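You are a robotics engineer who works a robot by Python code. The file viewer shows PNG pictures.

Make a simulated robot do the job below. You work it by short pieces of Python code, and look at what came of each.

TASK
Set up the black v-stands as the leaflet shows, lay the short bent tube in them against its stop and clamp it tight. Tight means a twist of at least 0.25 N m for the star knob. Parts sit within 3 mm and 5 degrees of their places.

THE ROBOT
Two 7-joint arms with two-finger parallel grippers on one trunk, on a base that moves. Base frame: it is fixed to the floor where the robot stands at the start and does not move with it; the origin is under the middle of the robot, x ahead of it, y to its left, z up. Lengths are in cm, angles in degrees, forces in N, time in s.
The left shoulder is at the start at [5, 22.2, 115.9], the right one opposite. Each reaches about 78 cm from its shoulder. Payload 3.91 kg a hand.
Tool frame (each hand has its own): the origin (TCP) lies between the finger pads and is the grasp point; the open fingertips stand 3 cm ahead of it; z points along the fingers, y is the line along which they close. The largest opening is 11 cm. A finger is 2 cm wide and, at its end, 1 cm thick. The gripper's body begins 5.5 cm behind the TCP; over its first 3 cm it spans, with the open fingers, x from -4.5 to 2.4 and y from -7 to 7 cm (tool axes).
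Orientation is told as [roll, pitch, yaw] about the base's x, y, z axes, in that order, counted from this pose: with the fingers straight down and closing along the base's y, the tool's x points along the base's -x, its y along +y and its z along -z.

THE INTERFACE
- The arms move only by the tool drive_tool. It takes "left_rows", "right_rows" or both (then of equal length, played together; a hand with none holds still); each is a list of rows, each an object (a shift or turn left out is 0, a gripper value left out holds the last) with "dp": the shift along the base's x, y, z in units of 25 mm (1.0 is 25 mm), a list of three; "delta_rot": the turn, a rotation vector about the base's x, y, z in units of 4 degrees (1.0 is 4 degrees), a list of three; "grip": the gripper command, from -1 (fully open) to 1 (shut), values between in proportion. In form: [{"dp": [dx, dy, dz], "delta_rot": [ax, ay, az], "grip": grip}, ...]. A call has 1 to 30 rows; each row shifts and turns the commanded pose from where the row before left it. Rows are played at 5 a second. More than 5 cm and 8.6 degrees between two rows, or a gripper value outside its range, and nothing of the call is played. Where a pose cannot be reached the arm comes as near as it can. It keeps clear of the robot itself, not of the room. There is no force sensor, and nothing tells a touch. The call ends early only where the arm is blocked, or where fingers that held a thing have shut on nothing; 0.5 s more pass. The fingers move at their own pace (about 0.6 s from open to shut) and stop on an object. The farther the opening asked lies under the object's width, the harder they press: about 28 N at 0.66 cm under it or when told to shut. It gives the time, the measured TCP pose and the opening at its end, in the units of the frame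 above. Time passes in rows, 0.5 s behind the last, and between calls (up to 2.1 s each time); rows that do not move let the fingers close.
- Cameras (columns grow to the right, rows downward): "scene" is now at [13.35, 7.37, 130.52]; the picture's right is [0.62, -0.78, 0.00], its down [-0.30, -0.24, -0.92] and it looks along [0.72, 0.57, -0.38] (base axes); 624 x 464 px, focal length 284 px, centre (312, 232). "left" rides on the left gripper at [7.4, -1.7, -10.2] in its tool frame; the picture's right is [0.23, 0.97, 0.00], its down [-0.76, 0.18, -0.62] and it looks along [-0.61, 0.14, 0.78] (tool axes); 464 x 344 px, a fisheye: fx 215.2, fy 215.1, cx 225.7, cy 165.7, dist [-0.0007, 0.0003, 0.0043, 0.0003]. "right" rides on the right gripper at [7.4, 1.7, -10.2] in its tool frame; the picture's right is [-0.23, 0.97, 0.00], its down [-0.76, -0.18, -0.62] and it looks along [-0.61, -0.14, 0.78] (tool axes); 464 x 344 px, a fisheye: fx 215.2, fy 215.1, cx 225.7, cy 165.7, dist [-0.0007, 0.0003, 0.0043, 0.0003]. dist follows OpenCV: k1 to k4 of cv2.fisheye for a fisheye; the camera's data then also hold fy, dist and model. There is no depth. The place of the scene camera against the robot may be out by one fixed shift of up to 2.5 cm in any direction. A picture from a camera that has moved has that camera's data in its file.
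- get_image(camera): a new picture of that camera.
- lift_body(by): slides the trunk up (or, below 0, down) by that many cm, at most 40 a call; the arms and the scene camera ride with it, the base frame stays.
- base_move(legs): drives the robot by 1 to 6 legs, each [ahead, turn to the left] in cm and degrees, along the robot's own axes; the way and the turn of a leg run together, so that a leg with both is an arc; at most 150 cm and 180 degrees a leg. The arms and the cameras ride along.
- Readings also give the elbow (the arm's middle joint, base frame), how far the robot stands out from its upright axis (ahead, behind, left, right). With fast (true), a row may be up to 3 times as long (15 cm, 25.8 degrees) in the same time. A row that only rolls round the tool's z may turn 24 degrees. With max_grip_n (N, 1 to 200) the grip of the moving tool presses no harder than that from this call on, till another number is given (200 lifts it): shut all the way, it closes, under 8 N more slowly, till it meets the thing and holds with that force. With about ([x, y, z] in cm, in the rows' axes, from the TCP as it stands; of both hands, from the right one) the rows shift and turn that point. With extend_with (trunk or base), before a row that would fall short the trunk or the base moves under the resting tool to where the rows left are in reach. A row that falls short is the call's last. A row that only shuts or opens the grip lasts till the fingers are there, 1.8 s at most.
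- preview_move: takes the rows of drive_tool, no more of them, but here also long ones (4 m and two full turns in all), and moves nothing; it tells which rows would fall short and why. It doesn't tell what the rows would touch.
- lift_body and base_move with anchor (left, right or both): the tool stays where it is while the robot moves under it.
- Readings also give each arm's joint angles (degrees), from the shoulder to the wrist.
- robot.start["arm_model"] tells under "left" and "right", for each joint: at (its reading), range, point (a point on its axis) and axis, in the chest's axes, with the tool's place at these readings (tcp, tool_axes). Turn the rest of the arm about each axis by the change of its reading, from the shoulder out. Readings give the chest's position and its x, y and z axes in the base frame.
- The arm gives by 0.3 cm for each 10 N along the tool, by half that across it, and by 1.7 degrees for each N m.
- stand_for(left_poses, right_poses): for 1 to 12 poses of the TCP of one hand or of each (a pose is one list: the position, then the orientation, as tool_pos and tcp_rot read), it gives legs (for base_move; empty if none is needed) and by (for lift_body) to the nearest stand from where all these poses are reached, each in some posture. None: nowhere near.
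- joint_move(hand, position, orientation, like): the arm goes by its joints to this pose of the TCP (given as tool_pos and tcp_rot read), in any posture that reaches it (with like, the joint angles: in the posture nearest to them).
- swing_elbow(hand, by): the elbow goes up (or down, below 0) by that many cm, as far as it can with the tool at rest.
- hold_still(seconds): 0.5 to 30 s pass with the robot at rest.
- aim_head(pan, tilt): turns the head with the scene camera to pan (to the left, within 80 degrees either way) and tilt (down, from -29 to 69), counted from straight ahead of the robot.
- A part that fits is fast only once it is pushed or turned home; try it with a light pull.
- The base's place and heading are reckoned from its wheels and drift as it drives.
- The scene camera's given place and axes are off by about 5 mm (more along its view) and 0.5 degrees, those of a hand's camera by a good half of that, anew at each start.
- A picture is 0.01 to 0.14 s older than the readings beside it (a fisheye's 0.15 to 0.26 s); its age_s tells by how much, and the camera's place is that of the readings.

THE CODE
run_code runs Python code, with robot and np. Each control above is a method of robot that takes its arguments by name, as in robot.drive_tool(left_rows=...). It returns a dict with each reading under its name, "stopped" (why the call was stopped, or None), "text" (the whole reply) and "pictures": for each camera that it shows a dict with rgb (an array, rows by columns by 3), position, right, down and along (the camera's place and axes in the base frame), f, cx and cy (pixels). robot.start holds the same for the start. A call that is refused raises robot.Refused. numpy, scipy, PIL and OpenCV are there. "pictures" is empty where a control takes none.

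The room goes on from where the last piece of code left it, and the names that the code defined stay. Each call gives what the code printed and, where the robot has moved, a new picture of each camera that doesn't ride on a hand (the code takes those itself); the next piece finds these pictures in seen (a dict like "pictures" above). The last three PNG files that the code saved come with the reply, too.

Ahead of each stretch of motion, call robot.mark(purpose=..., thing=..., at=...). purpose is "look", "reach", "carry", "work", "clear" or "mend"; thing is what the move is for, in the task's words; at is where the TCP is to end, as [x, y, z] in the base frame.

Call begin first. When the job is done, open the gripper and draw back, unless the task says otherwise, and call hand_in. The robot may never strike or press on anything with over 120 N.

Request:
begin()

```text
The code runs in /workdir/runs/start0.
time: 0.0
left_tool_pos: [35.55, 43.19, 118.31]
left_tcp_rot: [0.0, 0.0, 0.1]
left_opening: 11.0
left_joint angles: [-2.1, 121.2, 15.7, 94.5, 122.5, -98.9, 12.2]
left_elbow: [7.76, 47.5, 131.58]
right_tool_pos: [27.69, 2.35, 124.05]
right_tcp_rot: [0.1, 0.1, -0.1]
right_opening: 11.04
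right_joint angles: [117.8, 5.9, -64.2, 93.1, -57.9, 113.6, -79.4]
right_elbow: [30.86, -23.74, 130.7]
trunk travel left (down, up): [-40.1, 8.1]
robot x, y, heading: [0.18, 0.33, -0.0]
stands out: [40.0, 29.3, 54.1, 29.5]
chest position: [0.07, -0.06, 115.9]
chest axes: [[1.0, 0.0, 0.0], [0.0, 1.0, 0.0], [0.0, 0.0, 1.0]]
head pan, tilt: [38.3, 22.5]
at 0 s; pictures: scene
```

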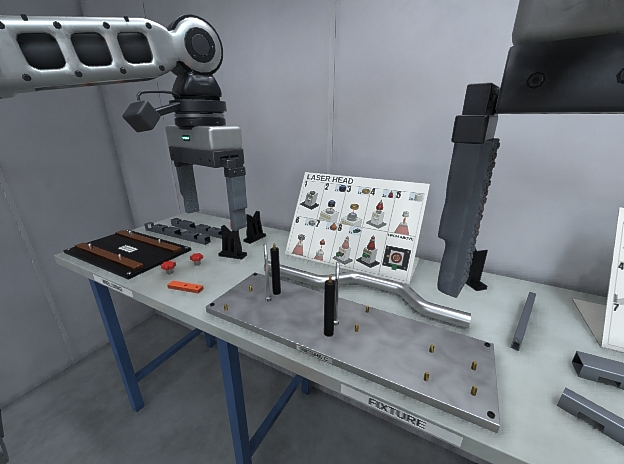

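```python
from PIL import Image
import cv2, json
print({k:v for k,v in robot.start.items() if k not in('pictures',)})
def save(p,name,s=2):
    im=Image.fromarray(p['rgb']); im=im.resize((int(im.width*s),int(im.height*s)),Image.LANCZOS); im.save(name)
for c in ['scene','left','right']:
    r=robot.get_image(camera=c)
    p=r['pictures'][c]; save(p,c+'.png')
    print({k:v for k,v in p.items() if k!='rgb'})
```

```text
{'stopped': None, 'text': 'time: 0.0\nleft_tool_pos: [35.55, 43.19, 118.31]\nleft_tcp_rot: [0.0, 0.0, 0.1]\nleft_opening: 11.0\nleft_joint angles: [-2.1, 121.2, 15.7, 94.5, 122.5, -98.9, 12.2]\nleft_elbow: [7.76, 47.5, 131.58]\nright_tool_pos: [27.69, 2.35, 124.05]\nright_tcp_rot: [0.1, 0.1, -0.1]\nright_opening: 11.04\nright_joint angles: [117.8, 5.9, -64.2, 93.1, -57.9, 113.6, -79.4]\nright_elbow: [30.86, -23.74, 130.7]\ntrunk travel left (down, up): [-40.1, 8.1]\nrobot x, y, heading: [0.18, 0.33, -0.0]\nstands out: [40.0, 29.3, 54.1, 29.5]\nchest position: [0.07, -0.06, 115.9]\nchest axes: [[1.0, 0.0, 0.0], [0.0, 1.0, 0.0], [0.0, 0.0, 1.0]]\nhead pan, tilt: [38.3, 22.5]', 'time': 0.0, 'left_tool_pos': [35.55, 43.19, 118.31], 'left_tcp_rot': [0.0, 0.0, 0.1], 'left_opening': 11.0, 'left_joint angles': [-2.1, 121.2, 15.7, 94.5, 122.5, -98.9, 12.2], 'left_elbow': [7.76, 47.5, 131.58], 'right_tool_pos': [27.69, 2.35, 124.05], 'right_tcp_rot': [0.1, 0.1, -0.1], 'right_opening': 11.04, 'right_joint angles': [117.8, 5.9, -64.2, 93.1, -57.9, 113.6, -79.4], 'right_elbow': [30.86, -23.74, 130.7], 'trunk travel left (down, up)': [-40.1, 8.1], 'robot x, y, heading': [0.18, 0.33, -0.0], 'stands out': [40.0, 29.3, 54.1, 29.5], 'chest position': [0.07, -0.06, 115.9], 'chest axes': [[1.0, 0.0, 0.0], [0.0, 1.0, 0.0], [0.0, 0.0, 1.0]], 'head pan, tilt': [38.3, 22.5], 'arm_model':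 {'left': {'at': [-2.14, 121.18, 15.73, 94.49, 122.5, -98.86, 12.17], 'range': [[-66.0, 170.0], [-23.0, 147.0], [-147.0, 147.0], [2.0, 144.0], [-164.0, 164.0], [-115.0, 115.0], [-172.0, 172.0]], 'point': [[5.0, 15.78, 0.0], [5.0, 22.22, 0.0], [5.17, 29.86, 4.62], [7.52, 47.4, 15.79], [16.61, 47.18, 18.28], [35.53, 43.13, 21.31], [35.53, 43.13, 15.81]], 'axis': [[0.0, -1.0, 0.0], [0.9993, 0.0, -0.0373], [-0.0193, -0.8555, -0.5174], [0.2402, 0.4984, -0.833], [-0.966, 0.2069, -0.1548], [-0.2093, -0.9778, -0.0003], [-0.0008, -0.0002, 1.0]], 'slides': [False, False, False, False, False, False, False], 'tcp': [35.54, 43.13, 2.31], 'tool_axes': [[-1.0, -0.0014, -0.0008], [-0.0014, 1.0, 0.0002], [0.0008, 0.0002, -1.0]]}, 'right': {'at': [117.84, 5.9, -64.23, 93.09, -57.89, 113.61, -79.36], 'range': [[-66.0, 170.0], [-23.0, 147.0], [-147.0, 147.0], [2.0, 144.0], [-164.0, 164.0], [-115.0, 115.0], [-172.0, 172.0]], 'point': [[5.0, -15.78, 0.0], [5.0, -22.22, 0.0], [12.85, -23.14, 4.15], [30.93, -23.49, 14.68], [31.13, -15.31, 19.36], [27.83, 2.32, 27.23], [27.83, 2.33, 21.73]], 'axis': [[0.0, -1.0, 0.0], [0.467, 0.0, -0.8843], [0.8796, -0.1028, 0.4645], [-0.4601, -0.4324, 0.7755], [-0.1684, 0.9, 0.402], [-0.983, -0.1838, -0.0002], [0.0, 0.0016, -1.0]], 'slides': [False, False, False, False, False, False, False], 'tcp': [27.83, 2.35, 8.23], 'tool_axes': [[-1.0, 0.0009, 0.0], [0.0009, 1.0, 0.0016], [0.0, 0.0016, -1.0]]}}}
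{'position': array([ 13.35,   7.37, 130.52]), 'right': array([ 0.6197, -0.7849,  0.    ]), 'down': array([-0.3007, -0.2374, -0.9237]), 'along': array([ 0.725 ,  0.5724, -0.3831]), 'f': 284.4, 'cx': 312.0, 'cy': 232.0, 'age_s': 0.049}
{'position': array([ 28.12,  41.45, 128.41]), 'right': array([-2.279e-01,  9.737e-01, -2.000e-04]), 'down': array([0.761 , 0.1783, 0.6238]), 'along': array([ 0.6075,  0.142 , -0.7816]), 'f': 215.2, 'cx': 225.7, 'cy': 165.7, 'fy': 215.1, 'dist': array([-0.0007,  0.0003,  0.0043,  0.0003]), 'model': 'fisheye', 'age_s': 0.23}
{'position': array([ 20.38,   4.  , 134.43]), 'right': array([0.2261, 0.9741, 0.0018]), 'down': array([ 0.7628, -0.1782,  0.6217]), 'along': array([ 0.6059, -0.1392, -0.7833]), 'f': 215.2, 'cx': 225.7, 'cy': 165.7, 'fy': 215.1, 'dist': array([-0.0007,  0.0003,  0.0043,  0.0003]), 'model': 'fisheye', 'age_s': 0.23}
at 0 s; pictures: scene.png, left.png, right.png
```

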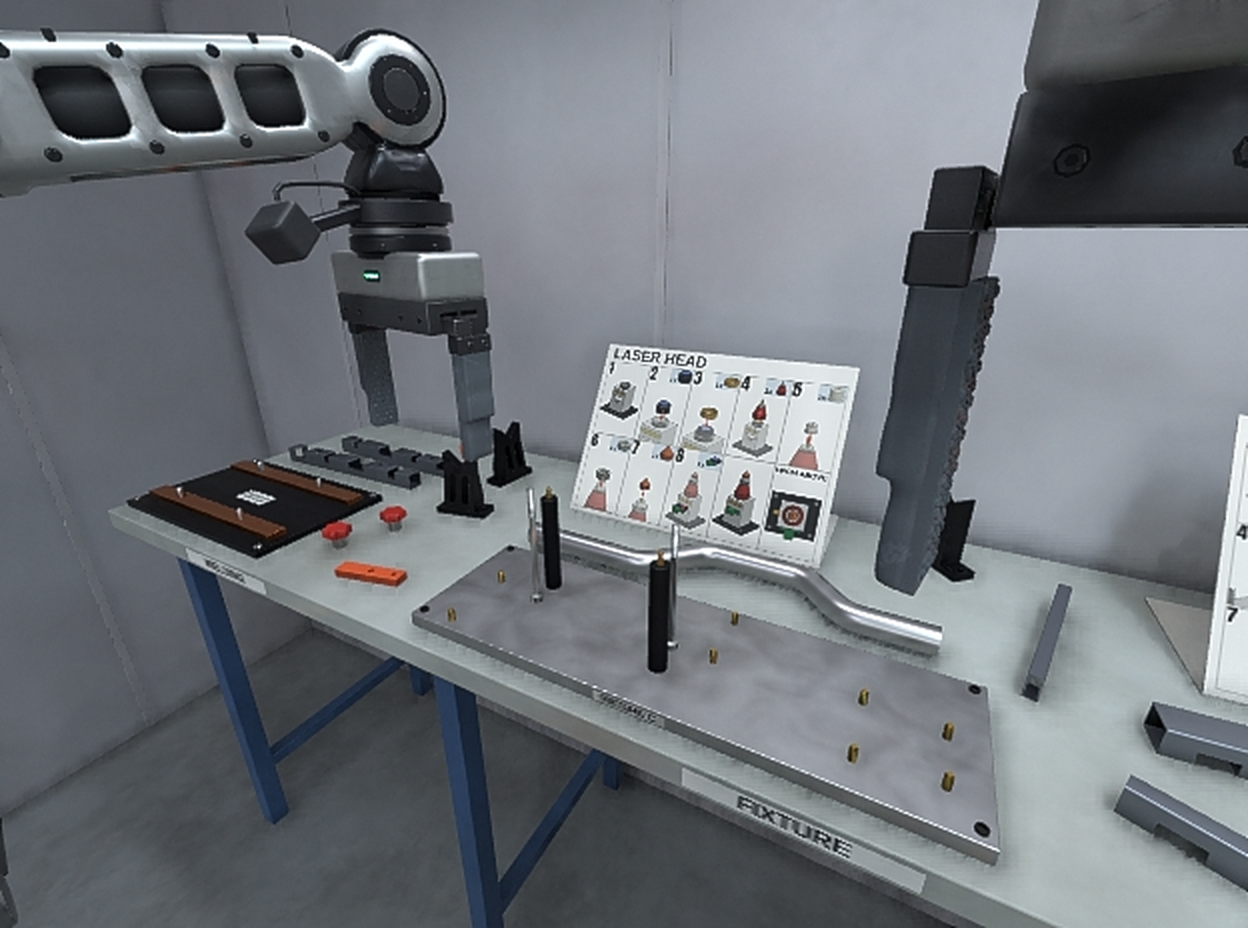

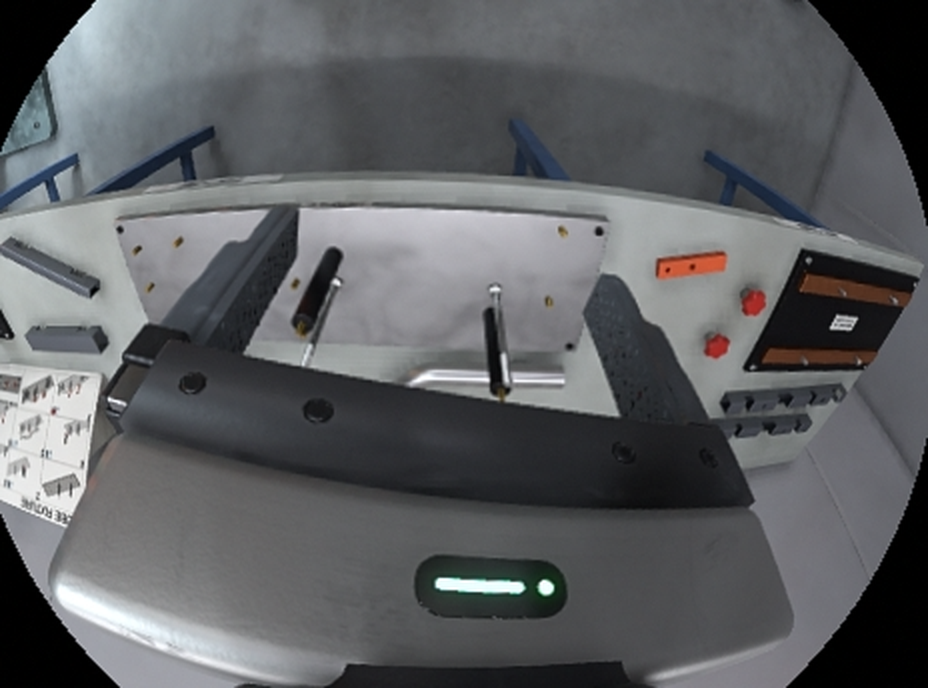

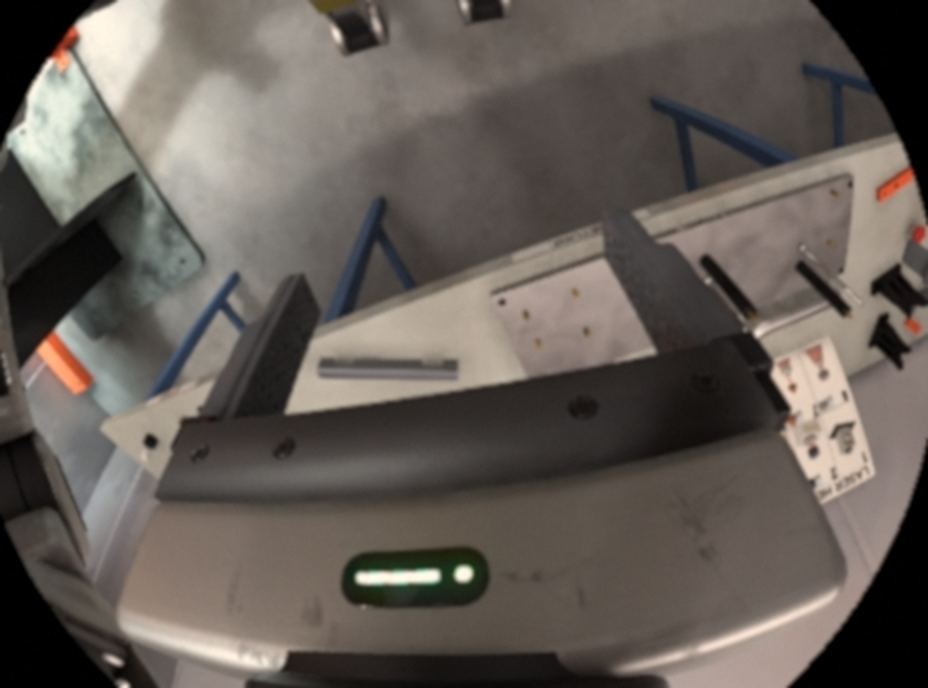

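```python
P0={c:robot.get_image(camera=c)['pictures'][c] for c in ['scene','left','right']}
robot.mark(purpose='look',thing='leaflet',at=[27.7,2.35,124.05])
r=robot.aim_head(pan=-22,tilt=28)
print(r['text'])
p=robot.get_image(camera='scene')['pictures']['scene']; S1=p; save(p,'scene.png')
print({k:v for k,v in p.items() if k!='rgb'})
```

```text
time: 1.7
left_tool_pos: [35.55, 43.19, 118.31]
left_tcp_rot: [0.0, 0.0, 0.1]
left_opening: 11.0
left_joint angles: [-2.1, 121.2, 15.7, 94.5, 122.5, -98.9, 12.2]
left_elbow: [7.76, 47.5, 131.58]
right_tool_pos: [27.69, 2.35, 124.05]
right_tcp_rot: [0.1, 0.1, -0.1]
right_opening: 11.04
right_joint angles: [117.8, 5.9, -64.2, 93.1, -57.9, 113.6, -79.4]
right_elbow: [30.86, -23.74, 130.7]
trunk travel left (down, up): [-40.1, 8.1]
robot x, y, heading: [0.18, 0.33, -0.0]
stands out: [40.0, 29.3, 54.1, 29.5]
chest position: [0.07, -0.06, 115.9]
chest axes: [[1.0, 0.0, 0.0], [0.0, 1.0, 0.0], [0.0, 0.0, 1.0]]
head pan, tilt: [-22.0, 28.0]
{'position': array([ 14.79,  -4.36, 129.4 ]), 'right': array([-0.3744, -0.9273,  0.    ]), 'down': array([-0.4353,  0.1758, -0.883 ]), 'along': array([ 0.8187, -0.3306, -0.4695]), 'f': 284.4, 'cx': 312.0, 'cy': 232.0, 'age_s': 0.049}
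at 2 s; pictures: scene, scene.png
```

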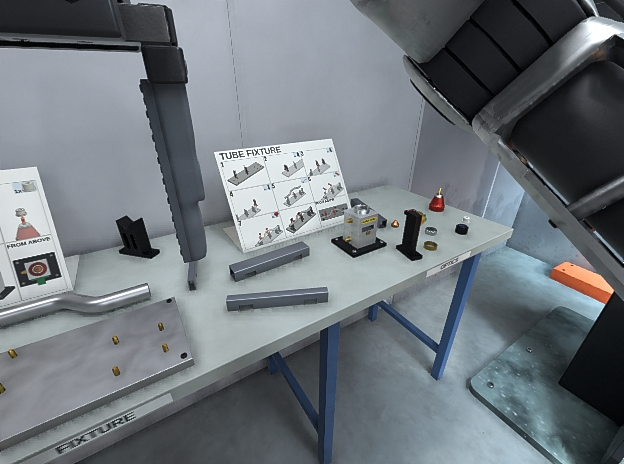

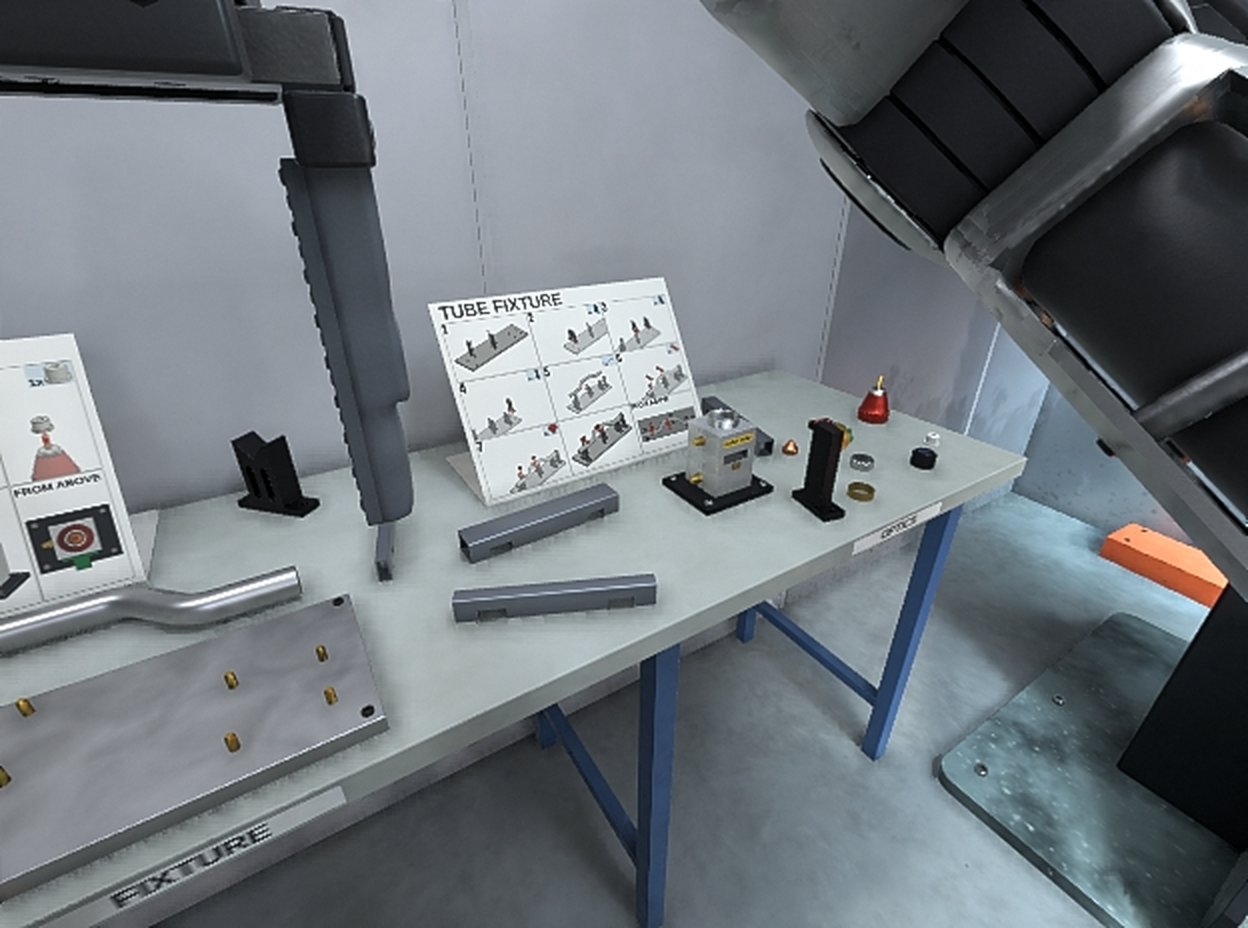

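```python
from scipy.spatial.transform import Rotation as Rot
np.set_printoptions(precision=2,suppress=True)
def ray(p,u,v):
    if p.get('model')=='fisheye':
        K=np.array([[p['f'],0,p['cx']],[0,p['fy'],p['cy']],[0,0,1.]])
        xd=(u-p['cx'])/p['f']; yd=(v-p['cy'])/p['fy']; td=np.hypot(xd,yd); k=p['dist']; t=td
        for _ in range(10): t=td/(1+k[0]*t**2+k[1]*t**4+k[2]*t**6+k[3]*t**8)
        d=np.array([np.sin(t)*xd/max(td,1e-9),np.sin(t)*yd/max(td,1e-9),np.cos(t)])
    else:
        d=np.array([(u-p['cx'])/p['f'],(v-p['cy'])/p['f'],1.])
    w=d[0]*np.array(p['right'])+d[1]*np.array(p['down'])+d[2]*np.array(p['along'])
    return np.array(p['position'],float),w/np.linalg.norm(w)
def proj(p,X):
    X=np.atleast_2d(np.array(X,float))-p['position']
    x=X@p['right'];y=X@p['down'];z=X@p['along']
    if p.get('model')=='fisheye':
        r=np.hypot(x,y);t=np.arctan2(r,z);k=p['dist'];td=t*(1+k[0]*t**2+k[1]*t**4+k[2]*t**6+k[3]*t**8)
        o=np.c_[p['cx']+p['f']*td*x/r,p['cy']+p['fy']*td*y/r]
    else: o=np.c_[p['cx']+p['f']*x/z,p['cy']+p['f']*y/z]
    return o if len(o)>1 else o[0]
def onz(p,u,v,z):
    o,d=ray(p,u,v); return o+d*(z-o[2])/d[2]
def tri(obs):
    A=np.zeros((3,3));b=np.zeros(3)
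    for p,u,v in obs:
        o,d=ray(p,u,v);M=np.eye(3)-np.outer(d,d);A+=M;b+=M@o
    X=np.linalg.solve(A,b)
    return X,[np.round(proj(p,X)-[u,v],1) for p,u,v in obs]
def crop(p,box,name,s=6,gamma=1.0,grid=True,rot=False):
    from PIL import ImageDraw
    x0,y0,x1,y1=box
    a=p['rgb'][y0:y1,x0:x1].astype(float)/255
    a=(a**gamma*255).astype(np.uint8)
    im=Image.fromarray(a).resize(((x1-x0)*s,(y1-y0)*s),Image.BICUBIC)
    if grid:
        d=ImageDraw.Draw(im); st=10 if s>=5 else 20
        for x in range((x0//st+1)*st,x1,st):
            X=(x-x0+.5)*s; d.line([X,0,X,6],fill=(255,255,0)); d.text((X-8,7),str(x),fill=(255,255,0))
        for y in range((y0//st+1)*st,y1,st):
            Y=(y-y0+.5)*s; d.line([0,Y,6,Y],fill=(255,255,0)); d.text((8,Y-5),str(y),fill=(255,255,0))
    if rot: im=im.rotate(180)
    im.save(name); return im
crop(S1,(205,130,365,260),'a.png',7,grid=False)
S0=P0['scene']
crop(S0,(130,190,290,310),'b.png',7,gamma=0.7)
# plate corner bolts
print(tri([(S0,491,414),(S1,183.5,355),(P0['left'],60,115),(P0['right'],251,151)]))
print(tri([(S0,212,304),(P0['left'],299,115.5),(P0['right'],424,91.5)]))
print(tri([(S0,255,274),(P0['left'],284.5,173)]))
print(tri([(S0,487,344.5),(S1,169,300)]))
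```

```text
(array([54.02,  3.77, 87.15]), [array([2. , 3.2]), array([0.2, 2. ]), array([-0.7,  0.9]), array([1.8, 1. ])])
(array([42.83, 60.95, 87.62]), [array([1.2, 2.9]), array([-0.5,  0.1]), array([2.4, 0.8])])
(array([58.24, 63.58, 88.46]), [array([-0.4,  0.3]), array([-0.3,  0.4])])
(array([72.95,  7.1 , 85.45]), [array([ 0.1, -0.4]), array([0.1, 0.4])])
at 2 s; pictures: a.png, b.png
```

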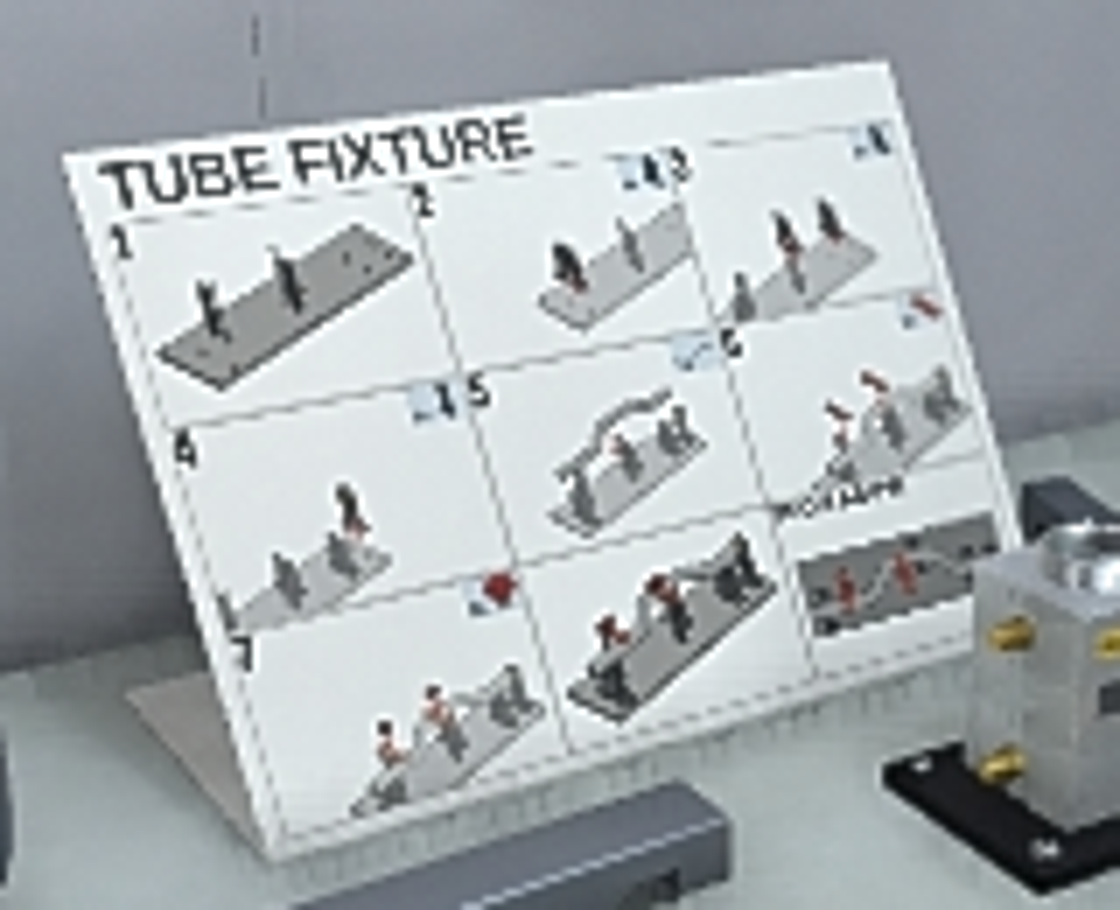

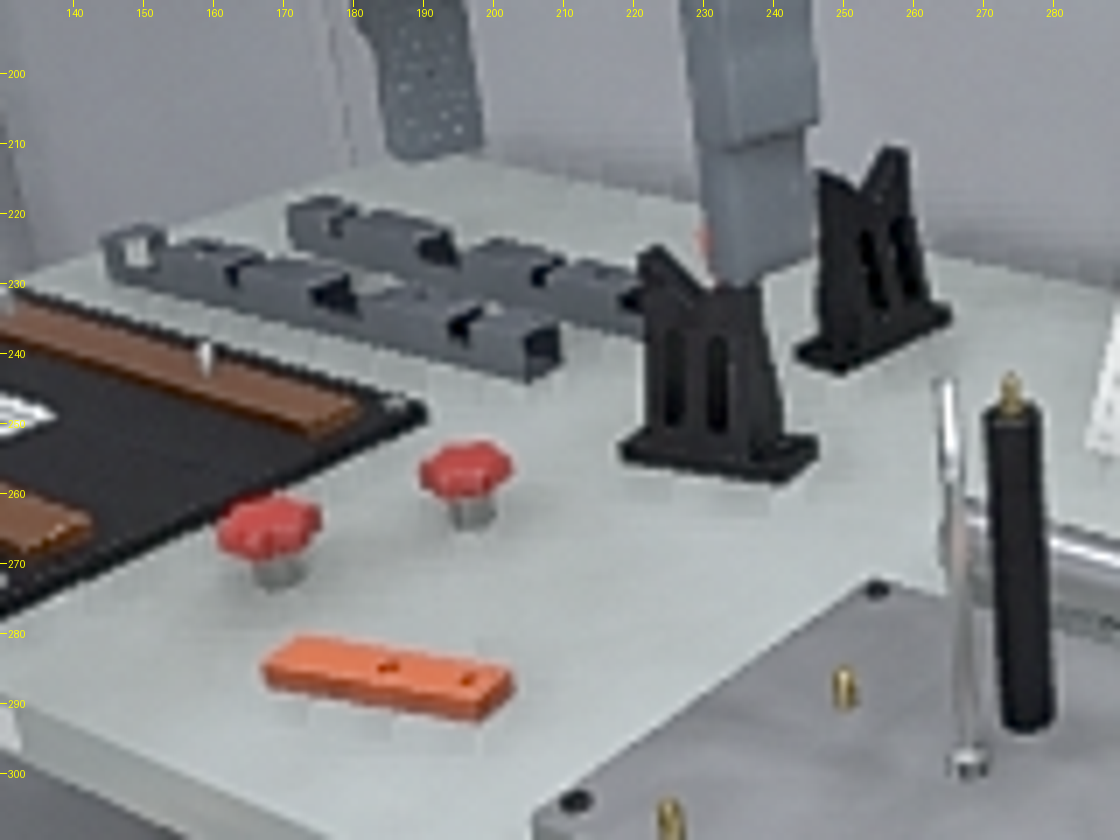

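```python
th=np.radians(10.8); Bn=np.array([np.cos(th),np.sin(th),0]); Bu=np.array([-np.sin(th),np.cos(th),0])
def bf(X): return np.array([X@Bn,X@Bu,X[2]])
zt=85.0
for n,p,u,v in [('standA',S0,232,255),('standB',S0,254,239),('knob1',S0,169,272),('knob2',S0,197,264),('strap1',S0,185,288),('standC',S1,139,253),('stop',S1,409,254),('leafL',S1,244,252),('tubeR',S1,149,297),('edge',S1,150,397),('edge',S1,512,229),('edge',S0,54,256),('back',S0,196,212),('back',S1,386,184),('laserleafL',S0,286,253),('laserleafR',S0,411,283)]:
    X=onz(p,u,v,zt); print(n,X,bf(X))
print(tri([(S0,486,287),(S1,151,257)]))
crop(P0['left'],(30,80,330,220),'a.png',4,rot=False)
crop(P0['right'],(364,70,464,200),'b.png',8,gamma=.7)
crop(S1,(330,170,500,290),'c.png',7,gamma=.6)
```

```text
standA [65.69 84.33 85.  ] [80.33 70.53 85.  ]
standB [79.66 88.87 85.  ] [94.91 72.37 85.  ]
knob1 [46.28 90.21 85.  ] [62.36 79.94 85.  ]
knob2 [54.53 88.04 85.  ] [70.06 76.26 85.  ]
strap1 [44.7  77.96 85.  ] [58.51 68.2  85.  ]
standC [99.01 16.1  85.  ] [100.28  -2.73  85.  ]
stop [ 69.06 -56.64  85.  ] [ 57.22 -68.58  85.  ]
leafL [ 88.09 -12.42  85.  ] [ 84.2  -28.71  85.  ]
tubeR [76.55 11.58 85.  ] [77.36 -2.97 85.  ]
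edge [50.04  9.19 85.  ] [50.87 -0.35 85.  ]
edge [ 68.82 -99.35  85.  ] [  48.98 -110.49   85.  ]
edge [ 26.92 132.21  85.  ] [ 51.22 124.82  85.  ]
back [ 83.94 137.46  85.  ] [108.22 119.3   85.  ]
back [124.9 -87.7  85. ] [ 106.25 -109.55   85.  ]
laserleafL [78.52 70.57 85.  ] [90.36 54.61 85.  ]
laserleafR [86.91 28.66 85.  ] [90.74 11.86 85.  ]
(array([85.23, 10.52, 91.24]), [array([-0.5,  2.4]), array([-0.7, -2.3])])
at 2 s; pictures: a.png, b.png, c.png
```

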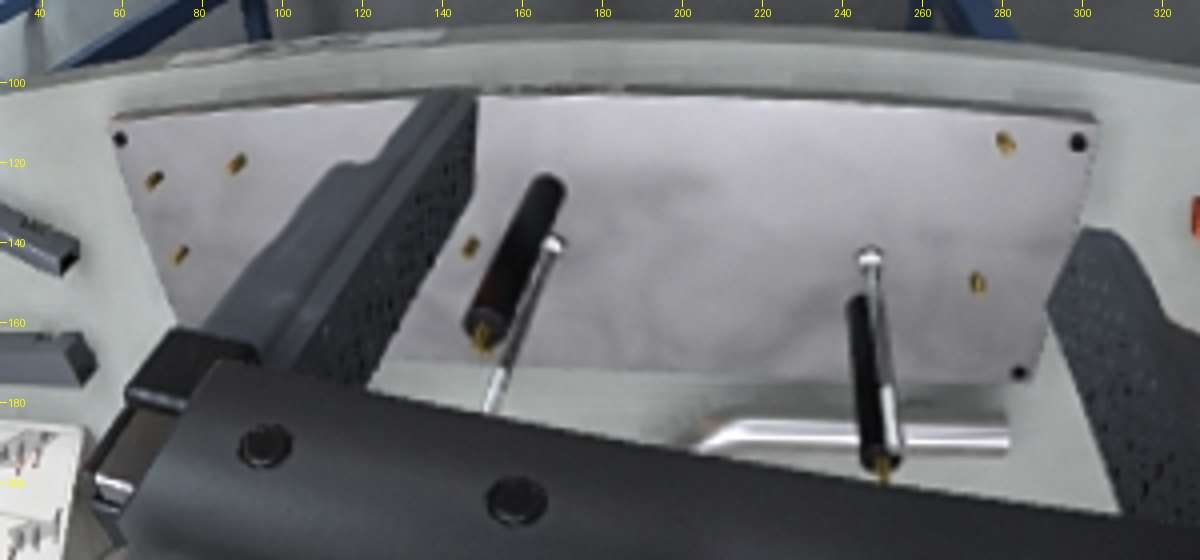

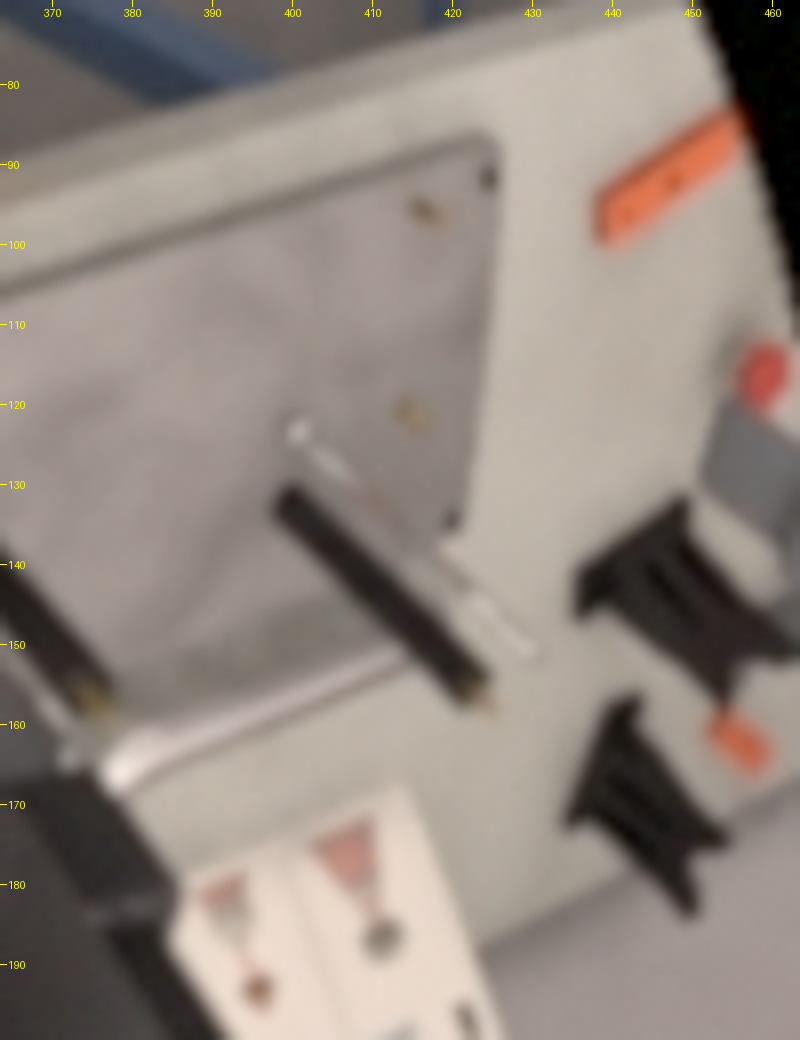

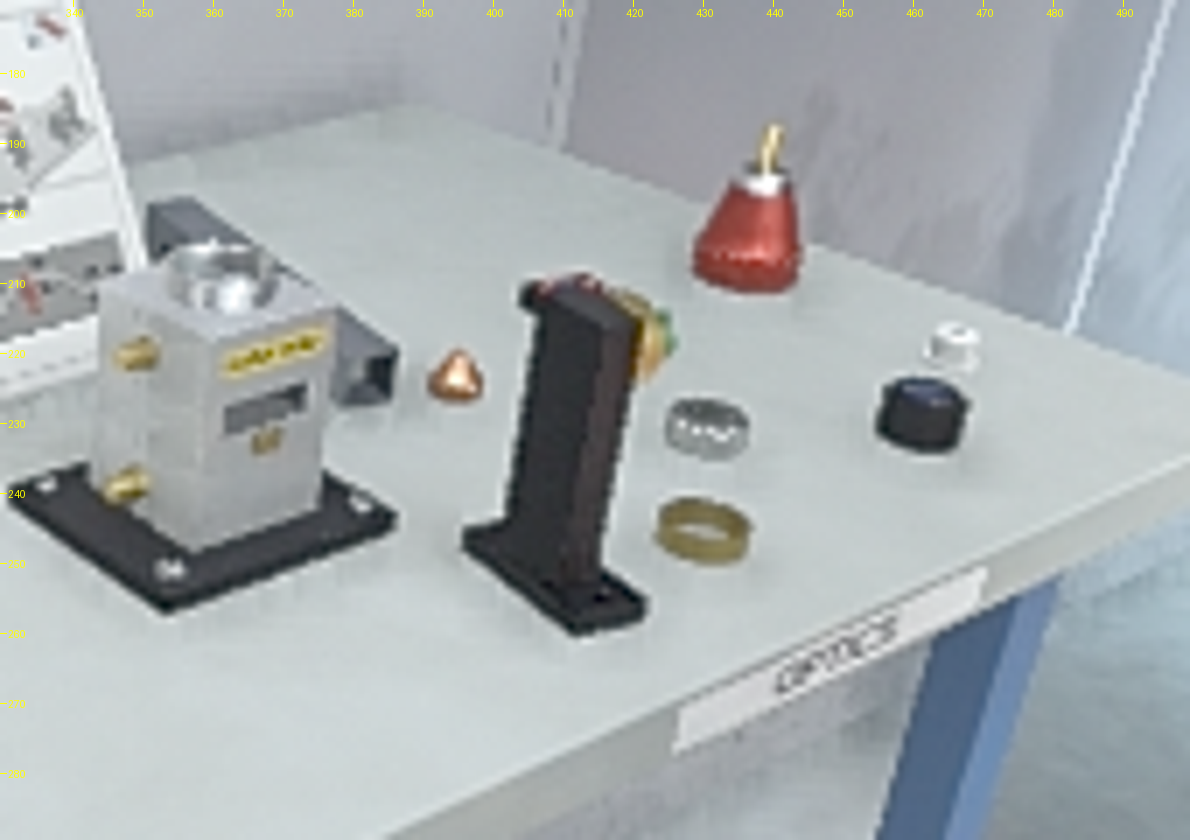

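```python
R0=P0['right'];L0=P0['left']
for n,p,u,v,z in [('caster',R0,180,20,4),('caster',R0,243,5,4),('leg',R0,191,101,0),('leg',R0,117,137,0),('leg',R0,327,50,0),('leg',R0,403,34,0),('legL',L0,257,60,0),('legL',L0,106,66,0),('legL',L0,354,78,0),('legL',L0,38,79,0),('machine corner',R0,101,131,2),('machine corner',R0,37,27,2),('machine',S1,469,384,2)]:
    X=onz(p,u,v,z); print(n,X,bf(X))
from PIL import ImageDraw
def overlay(p,box,name,pts=(),lines=(),s=6,gamma=1.0,rot=False):
    im=crop(p,box,name,s,gamma); d=ImageDraw.Draw(im)
    f=lambda X:tuple((proj(p,X)-np.array(box[:2])+.5)*s)
    for X in pts:
        x,y=f(X); d.ellipse([x-2,y-2,x+2,y+2],outline=(0,255,0))
    for L in lines:
        q=[]
        for a,b in zip(L[:-1],L[1:]):
            q+=[f(np.array(a)*(1-t)+np.array(b)*t) for t in np.linspace(0,1,4)]
        d.line(q,fill=(0,255,255))
    if rot: im=im.rotate(180)
    im.save(name); return im
def tips(T):
    o=[]
    for s in(-1,1):
        o.append([np.array(T)+[a,s*b,-3] for a,b in[(-1,5.5),(1,5.5),(1,6.5),(-1,6.5),(-1,5.5)]])
    return o
overlay(S0,(160,140,510,310),'a.png',lines=tips([27.69,2.35,124.05])+tips([35.55,43.19,118.31]),s=4,gamma=.7)
overlay(S1,(100,160,260,310),'b.png',lines=tips([27.69,2.35,124.05])[:1],s=6,gamma=.6)
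```

```text
caster [ 12.58 -20.55   4.  ] [  8.5  -22.54   4.  ]
caster [12.75 15.84  4.  ] [15.5  13.17  4.  ]
leg [ 65.61 -29.93   0.  ] [ 58.84 -41.69   0.  ]
leg [ 76.84 -96.6    0.  ] [  57.38 -109.29    0.  ]
leg [47.21 64.38  0.  ] [58.43 54.39  0.  ]
leg [ 35.8  131.16   0.  ] [ 59.74 122.13   0.  ]
legL [46.55 64.57  0.  ] [57.83 54.7   0.  ]
legL [ 65.67 -28.73   0.  ] [ 59.12 -40.52   0.  ]
legL [ 35.59 130.97   0.  ] [ 59.5  121.98   0.  ]
legL [ 77.97 -94.49   0.  ] [  58.88 -107.43    0.  ]
machine corner [  66.93 -106.56    2.  ] [  45.78 -117.21    2.  ]
machine corner [ -31.91 -122.7     2.  ] [ -54.33 -114.55    2.  ]
machine [  66.13 -105.66    2.  ] [  45.16 -116.18    2.  ]
at 2 s; pictures: a.png, b.png
```

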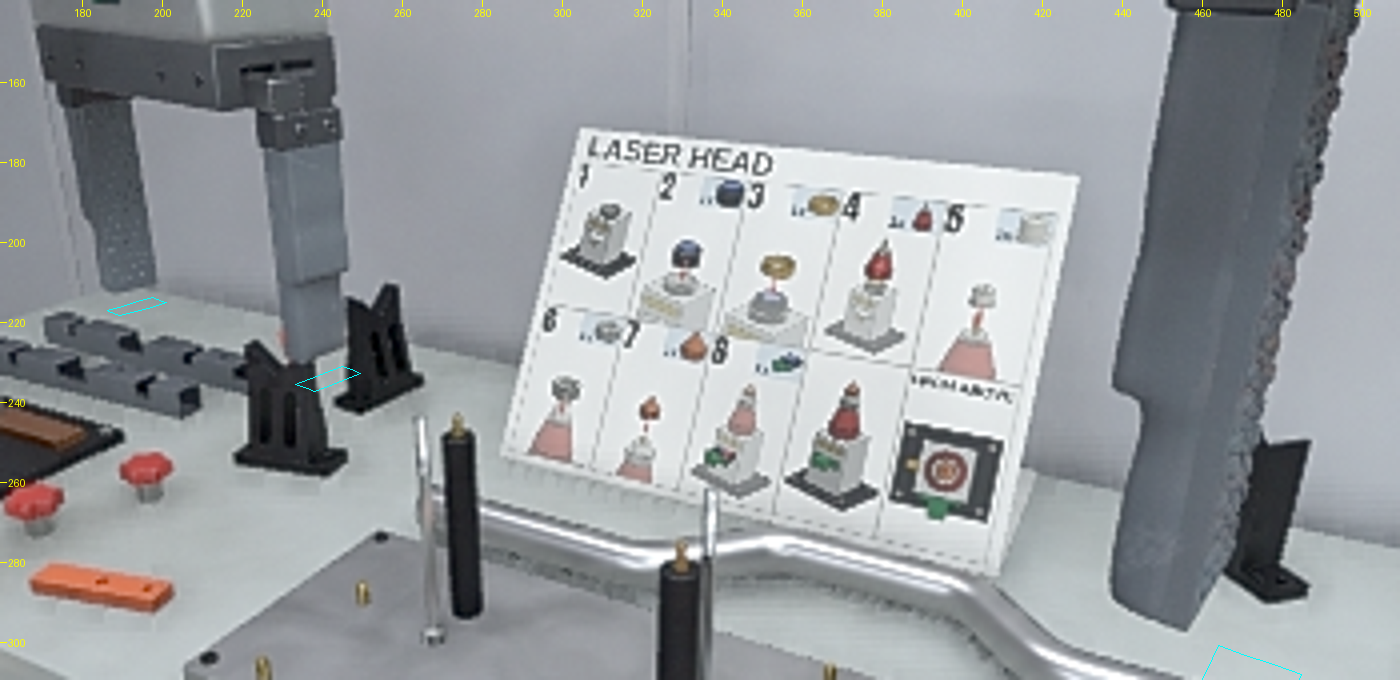

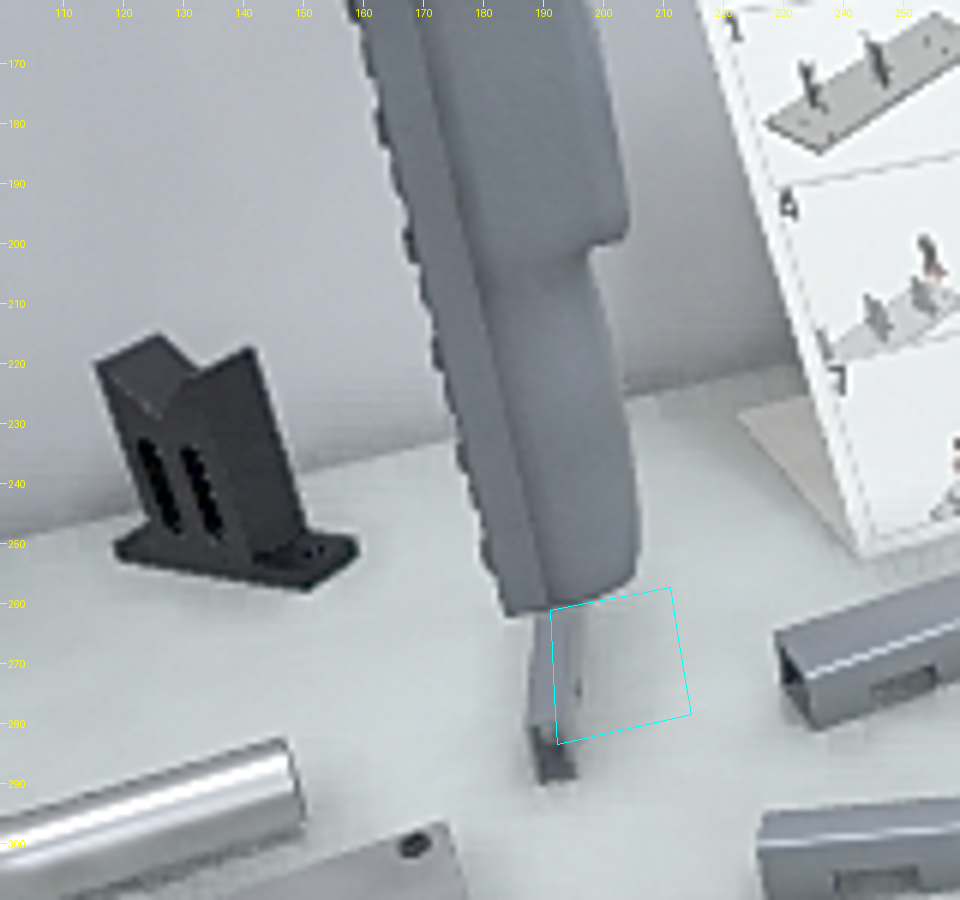

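```python
crop(S0,(195,230,385,360),'a.png',7,gamma=.8)
crop(S0,(380,290,520,440),'b.png',7,gamma=.8)
crop(S1,(0,280,200,410),'c.png',7,gamma=.8)
```

```text
at 2 s; pictures: a.png, b.png, c.png
```

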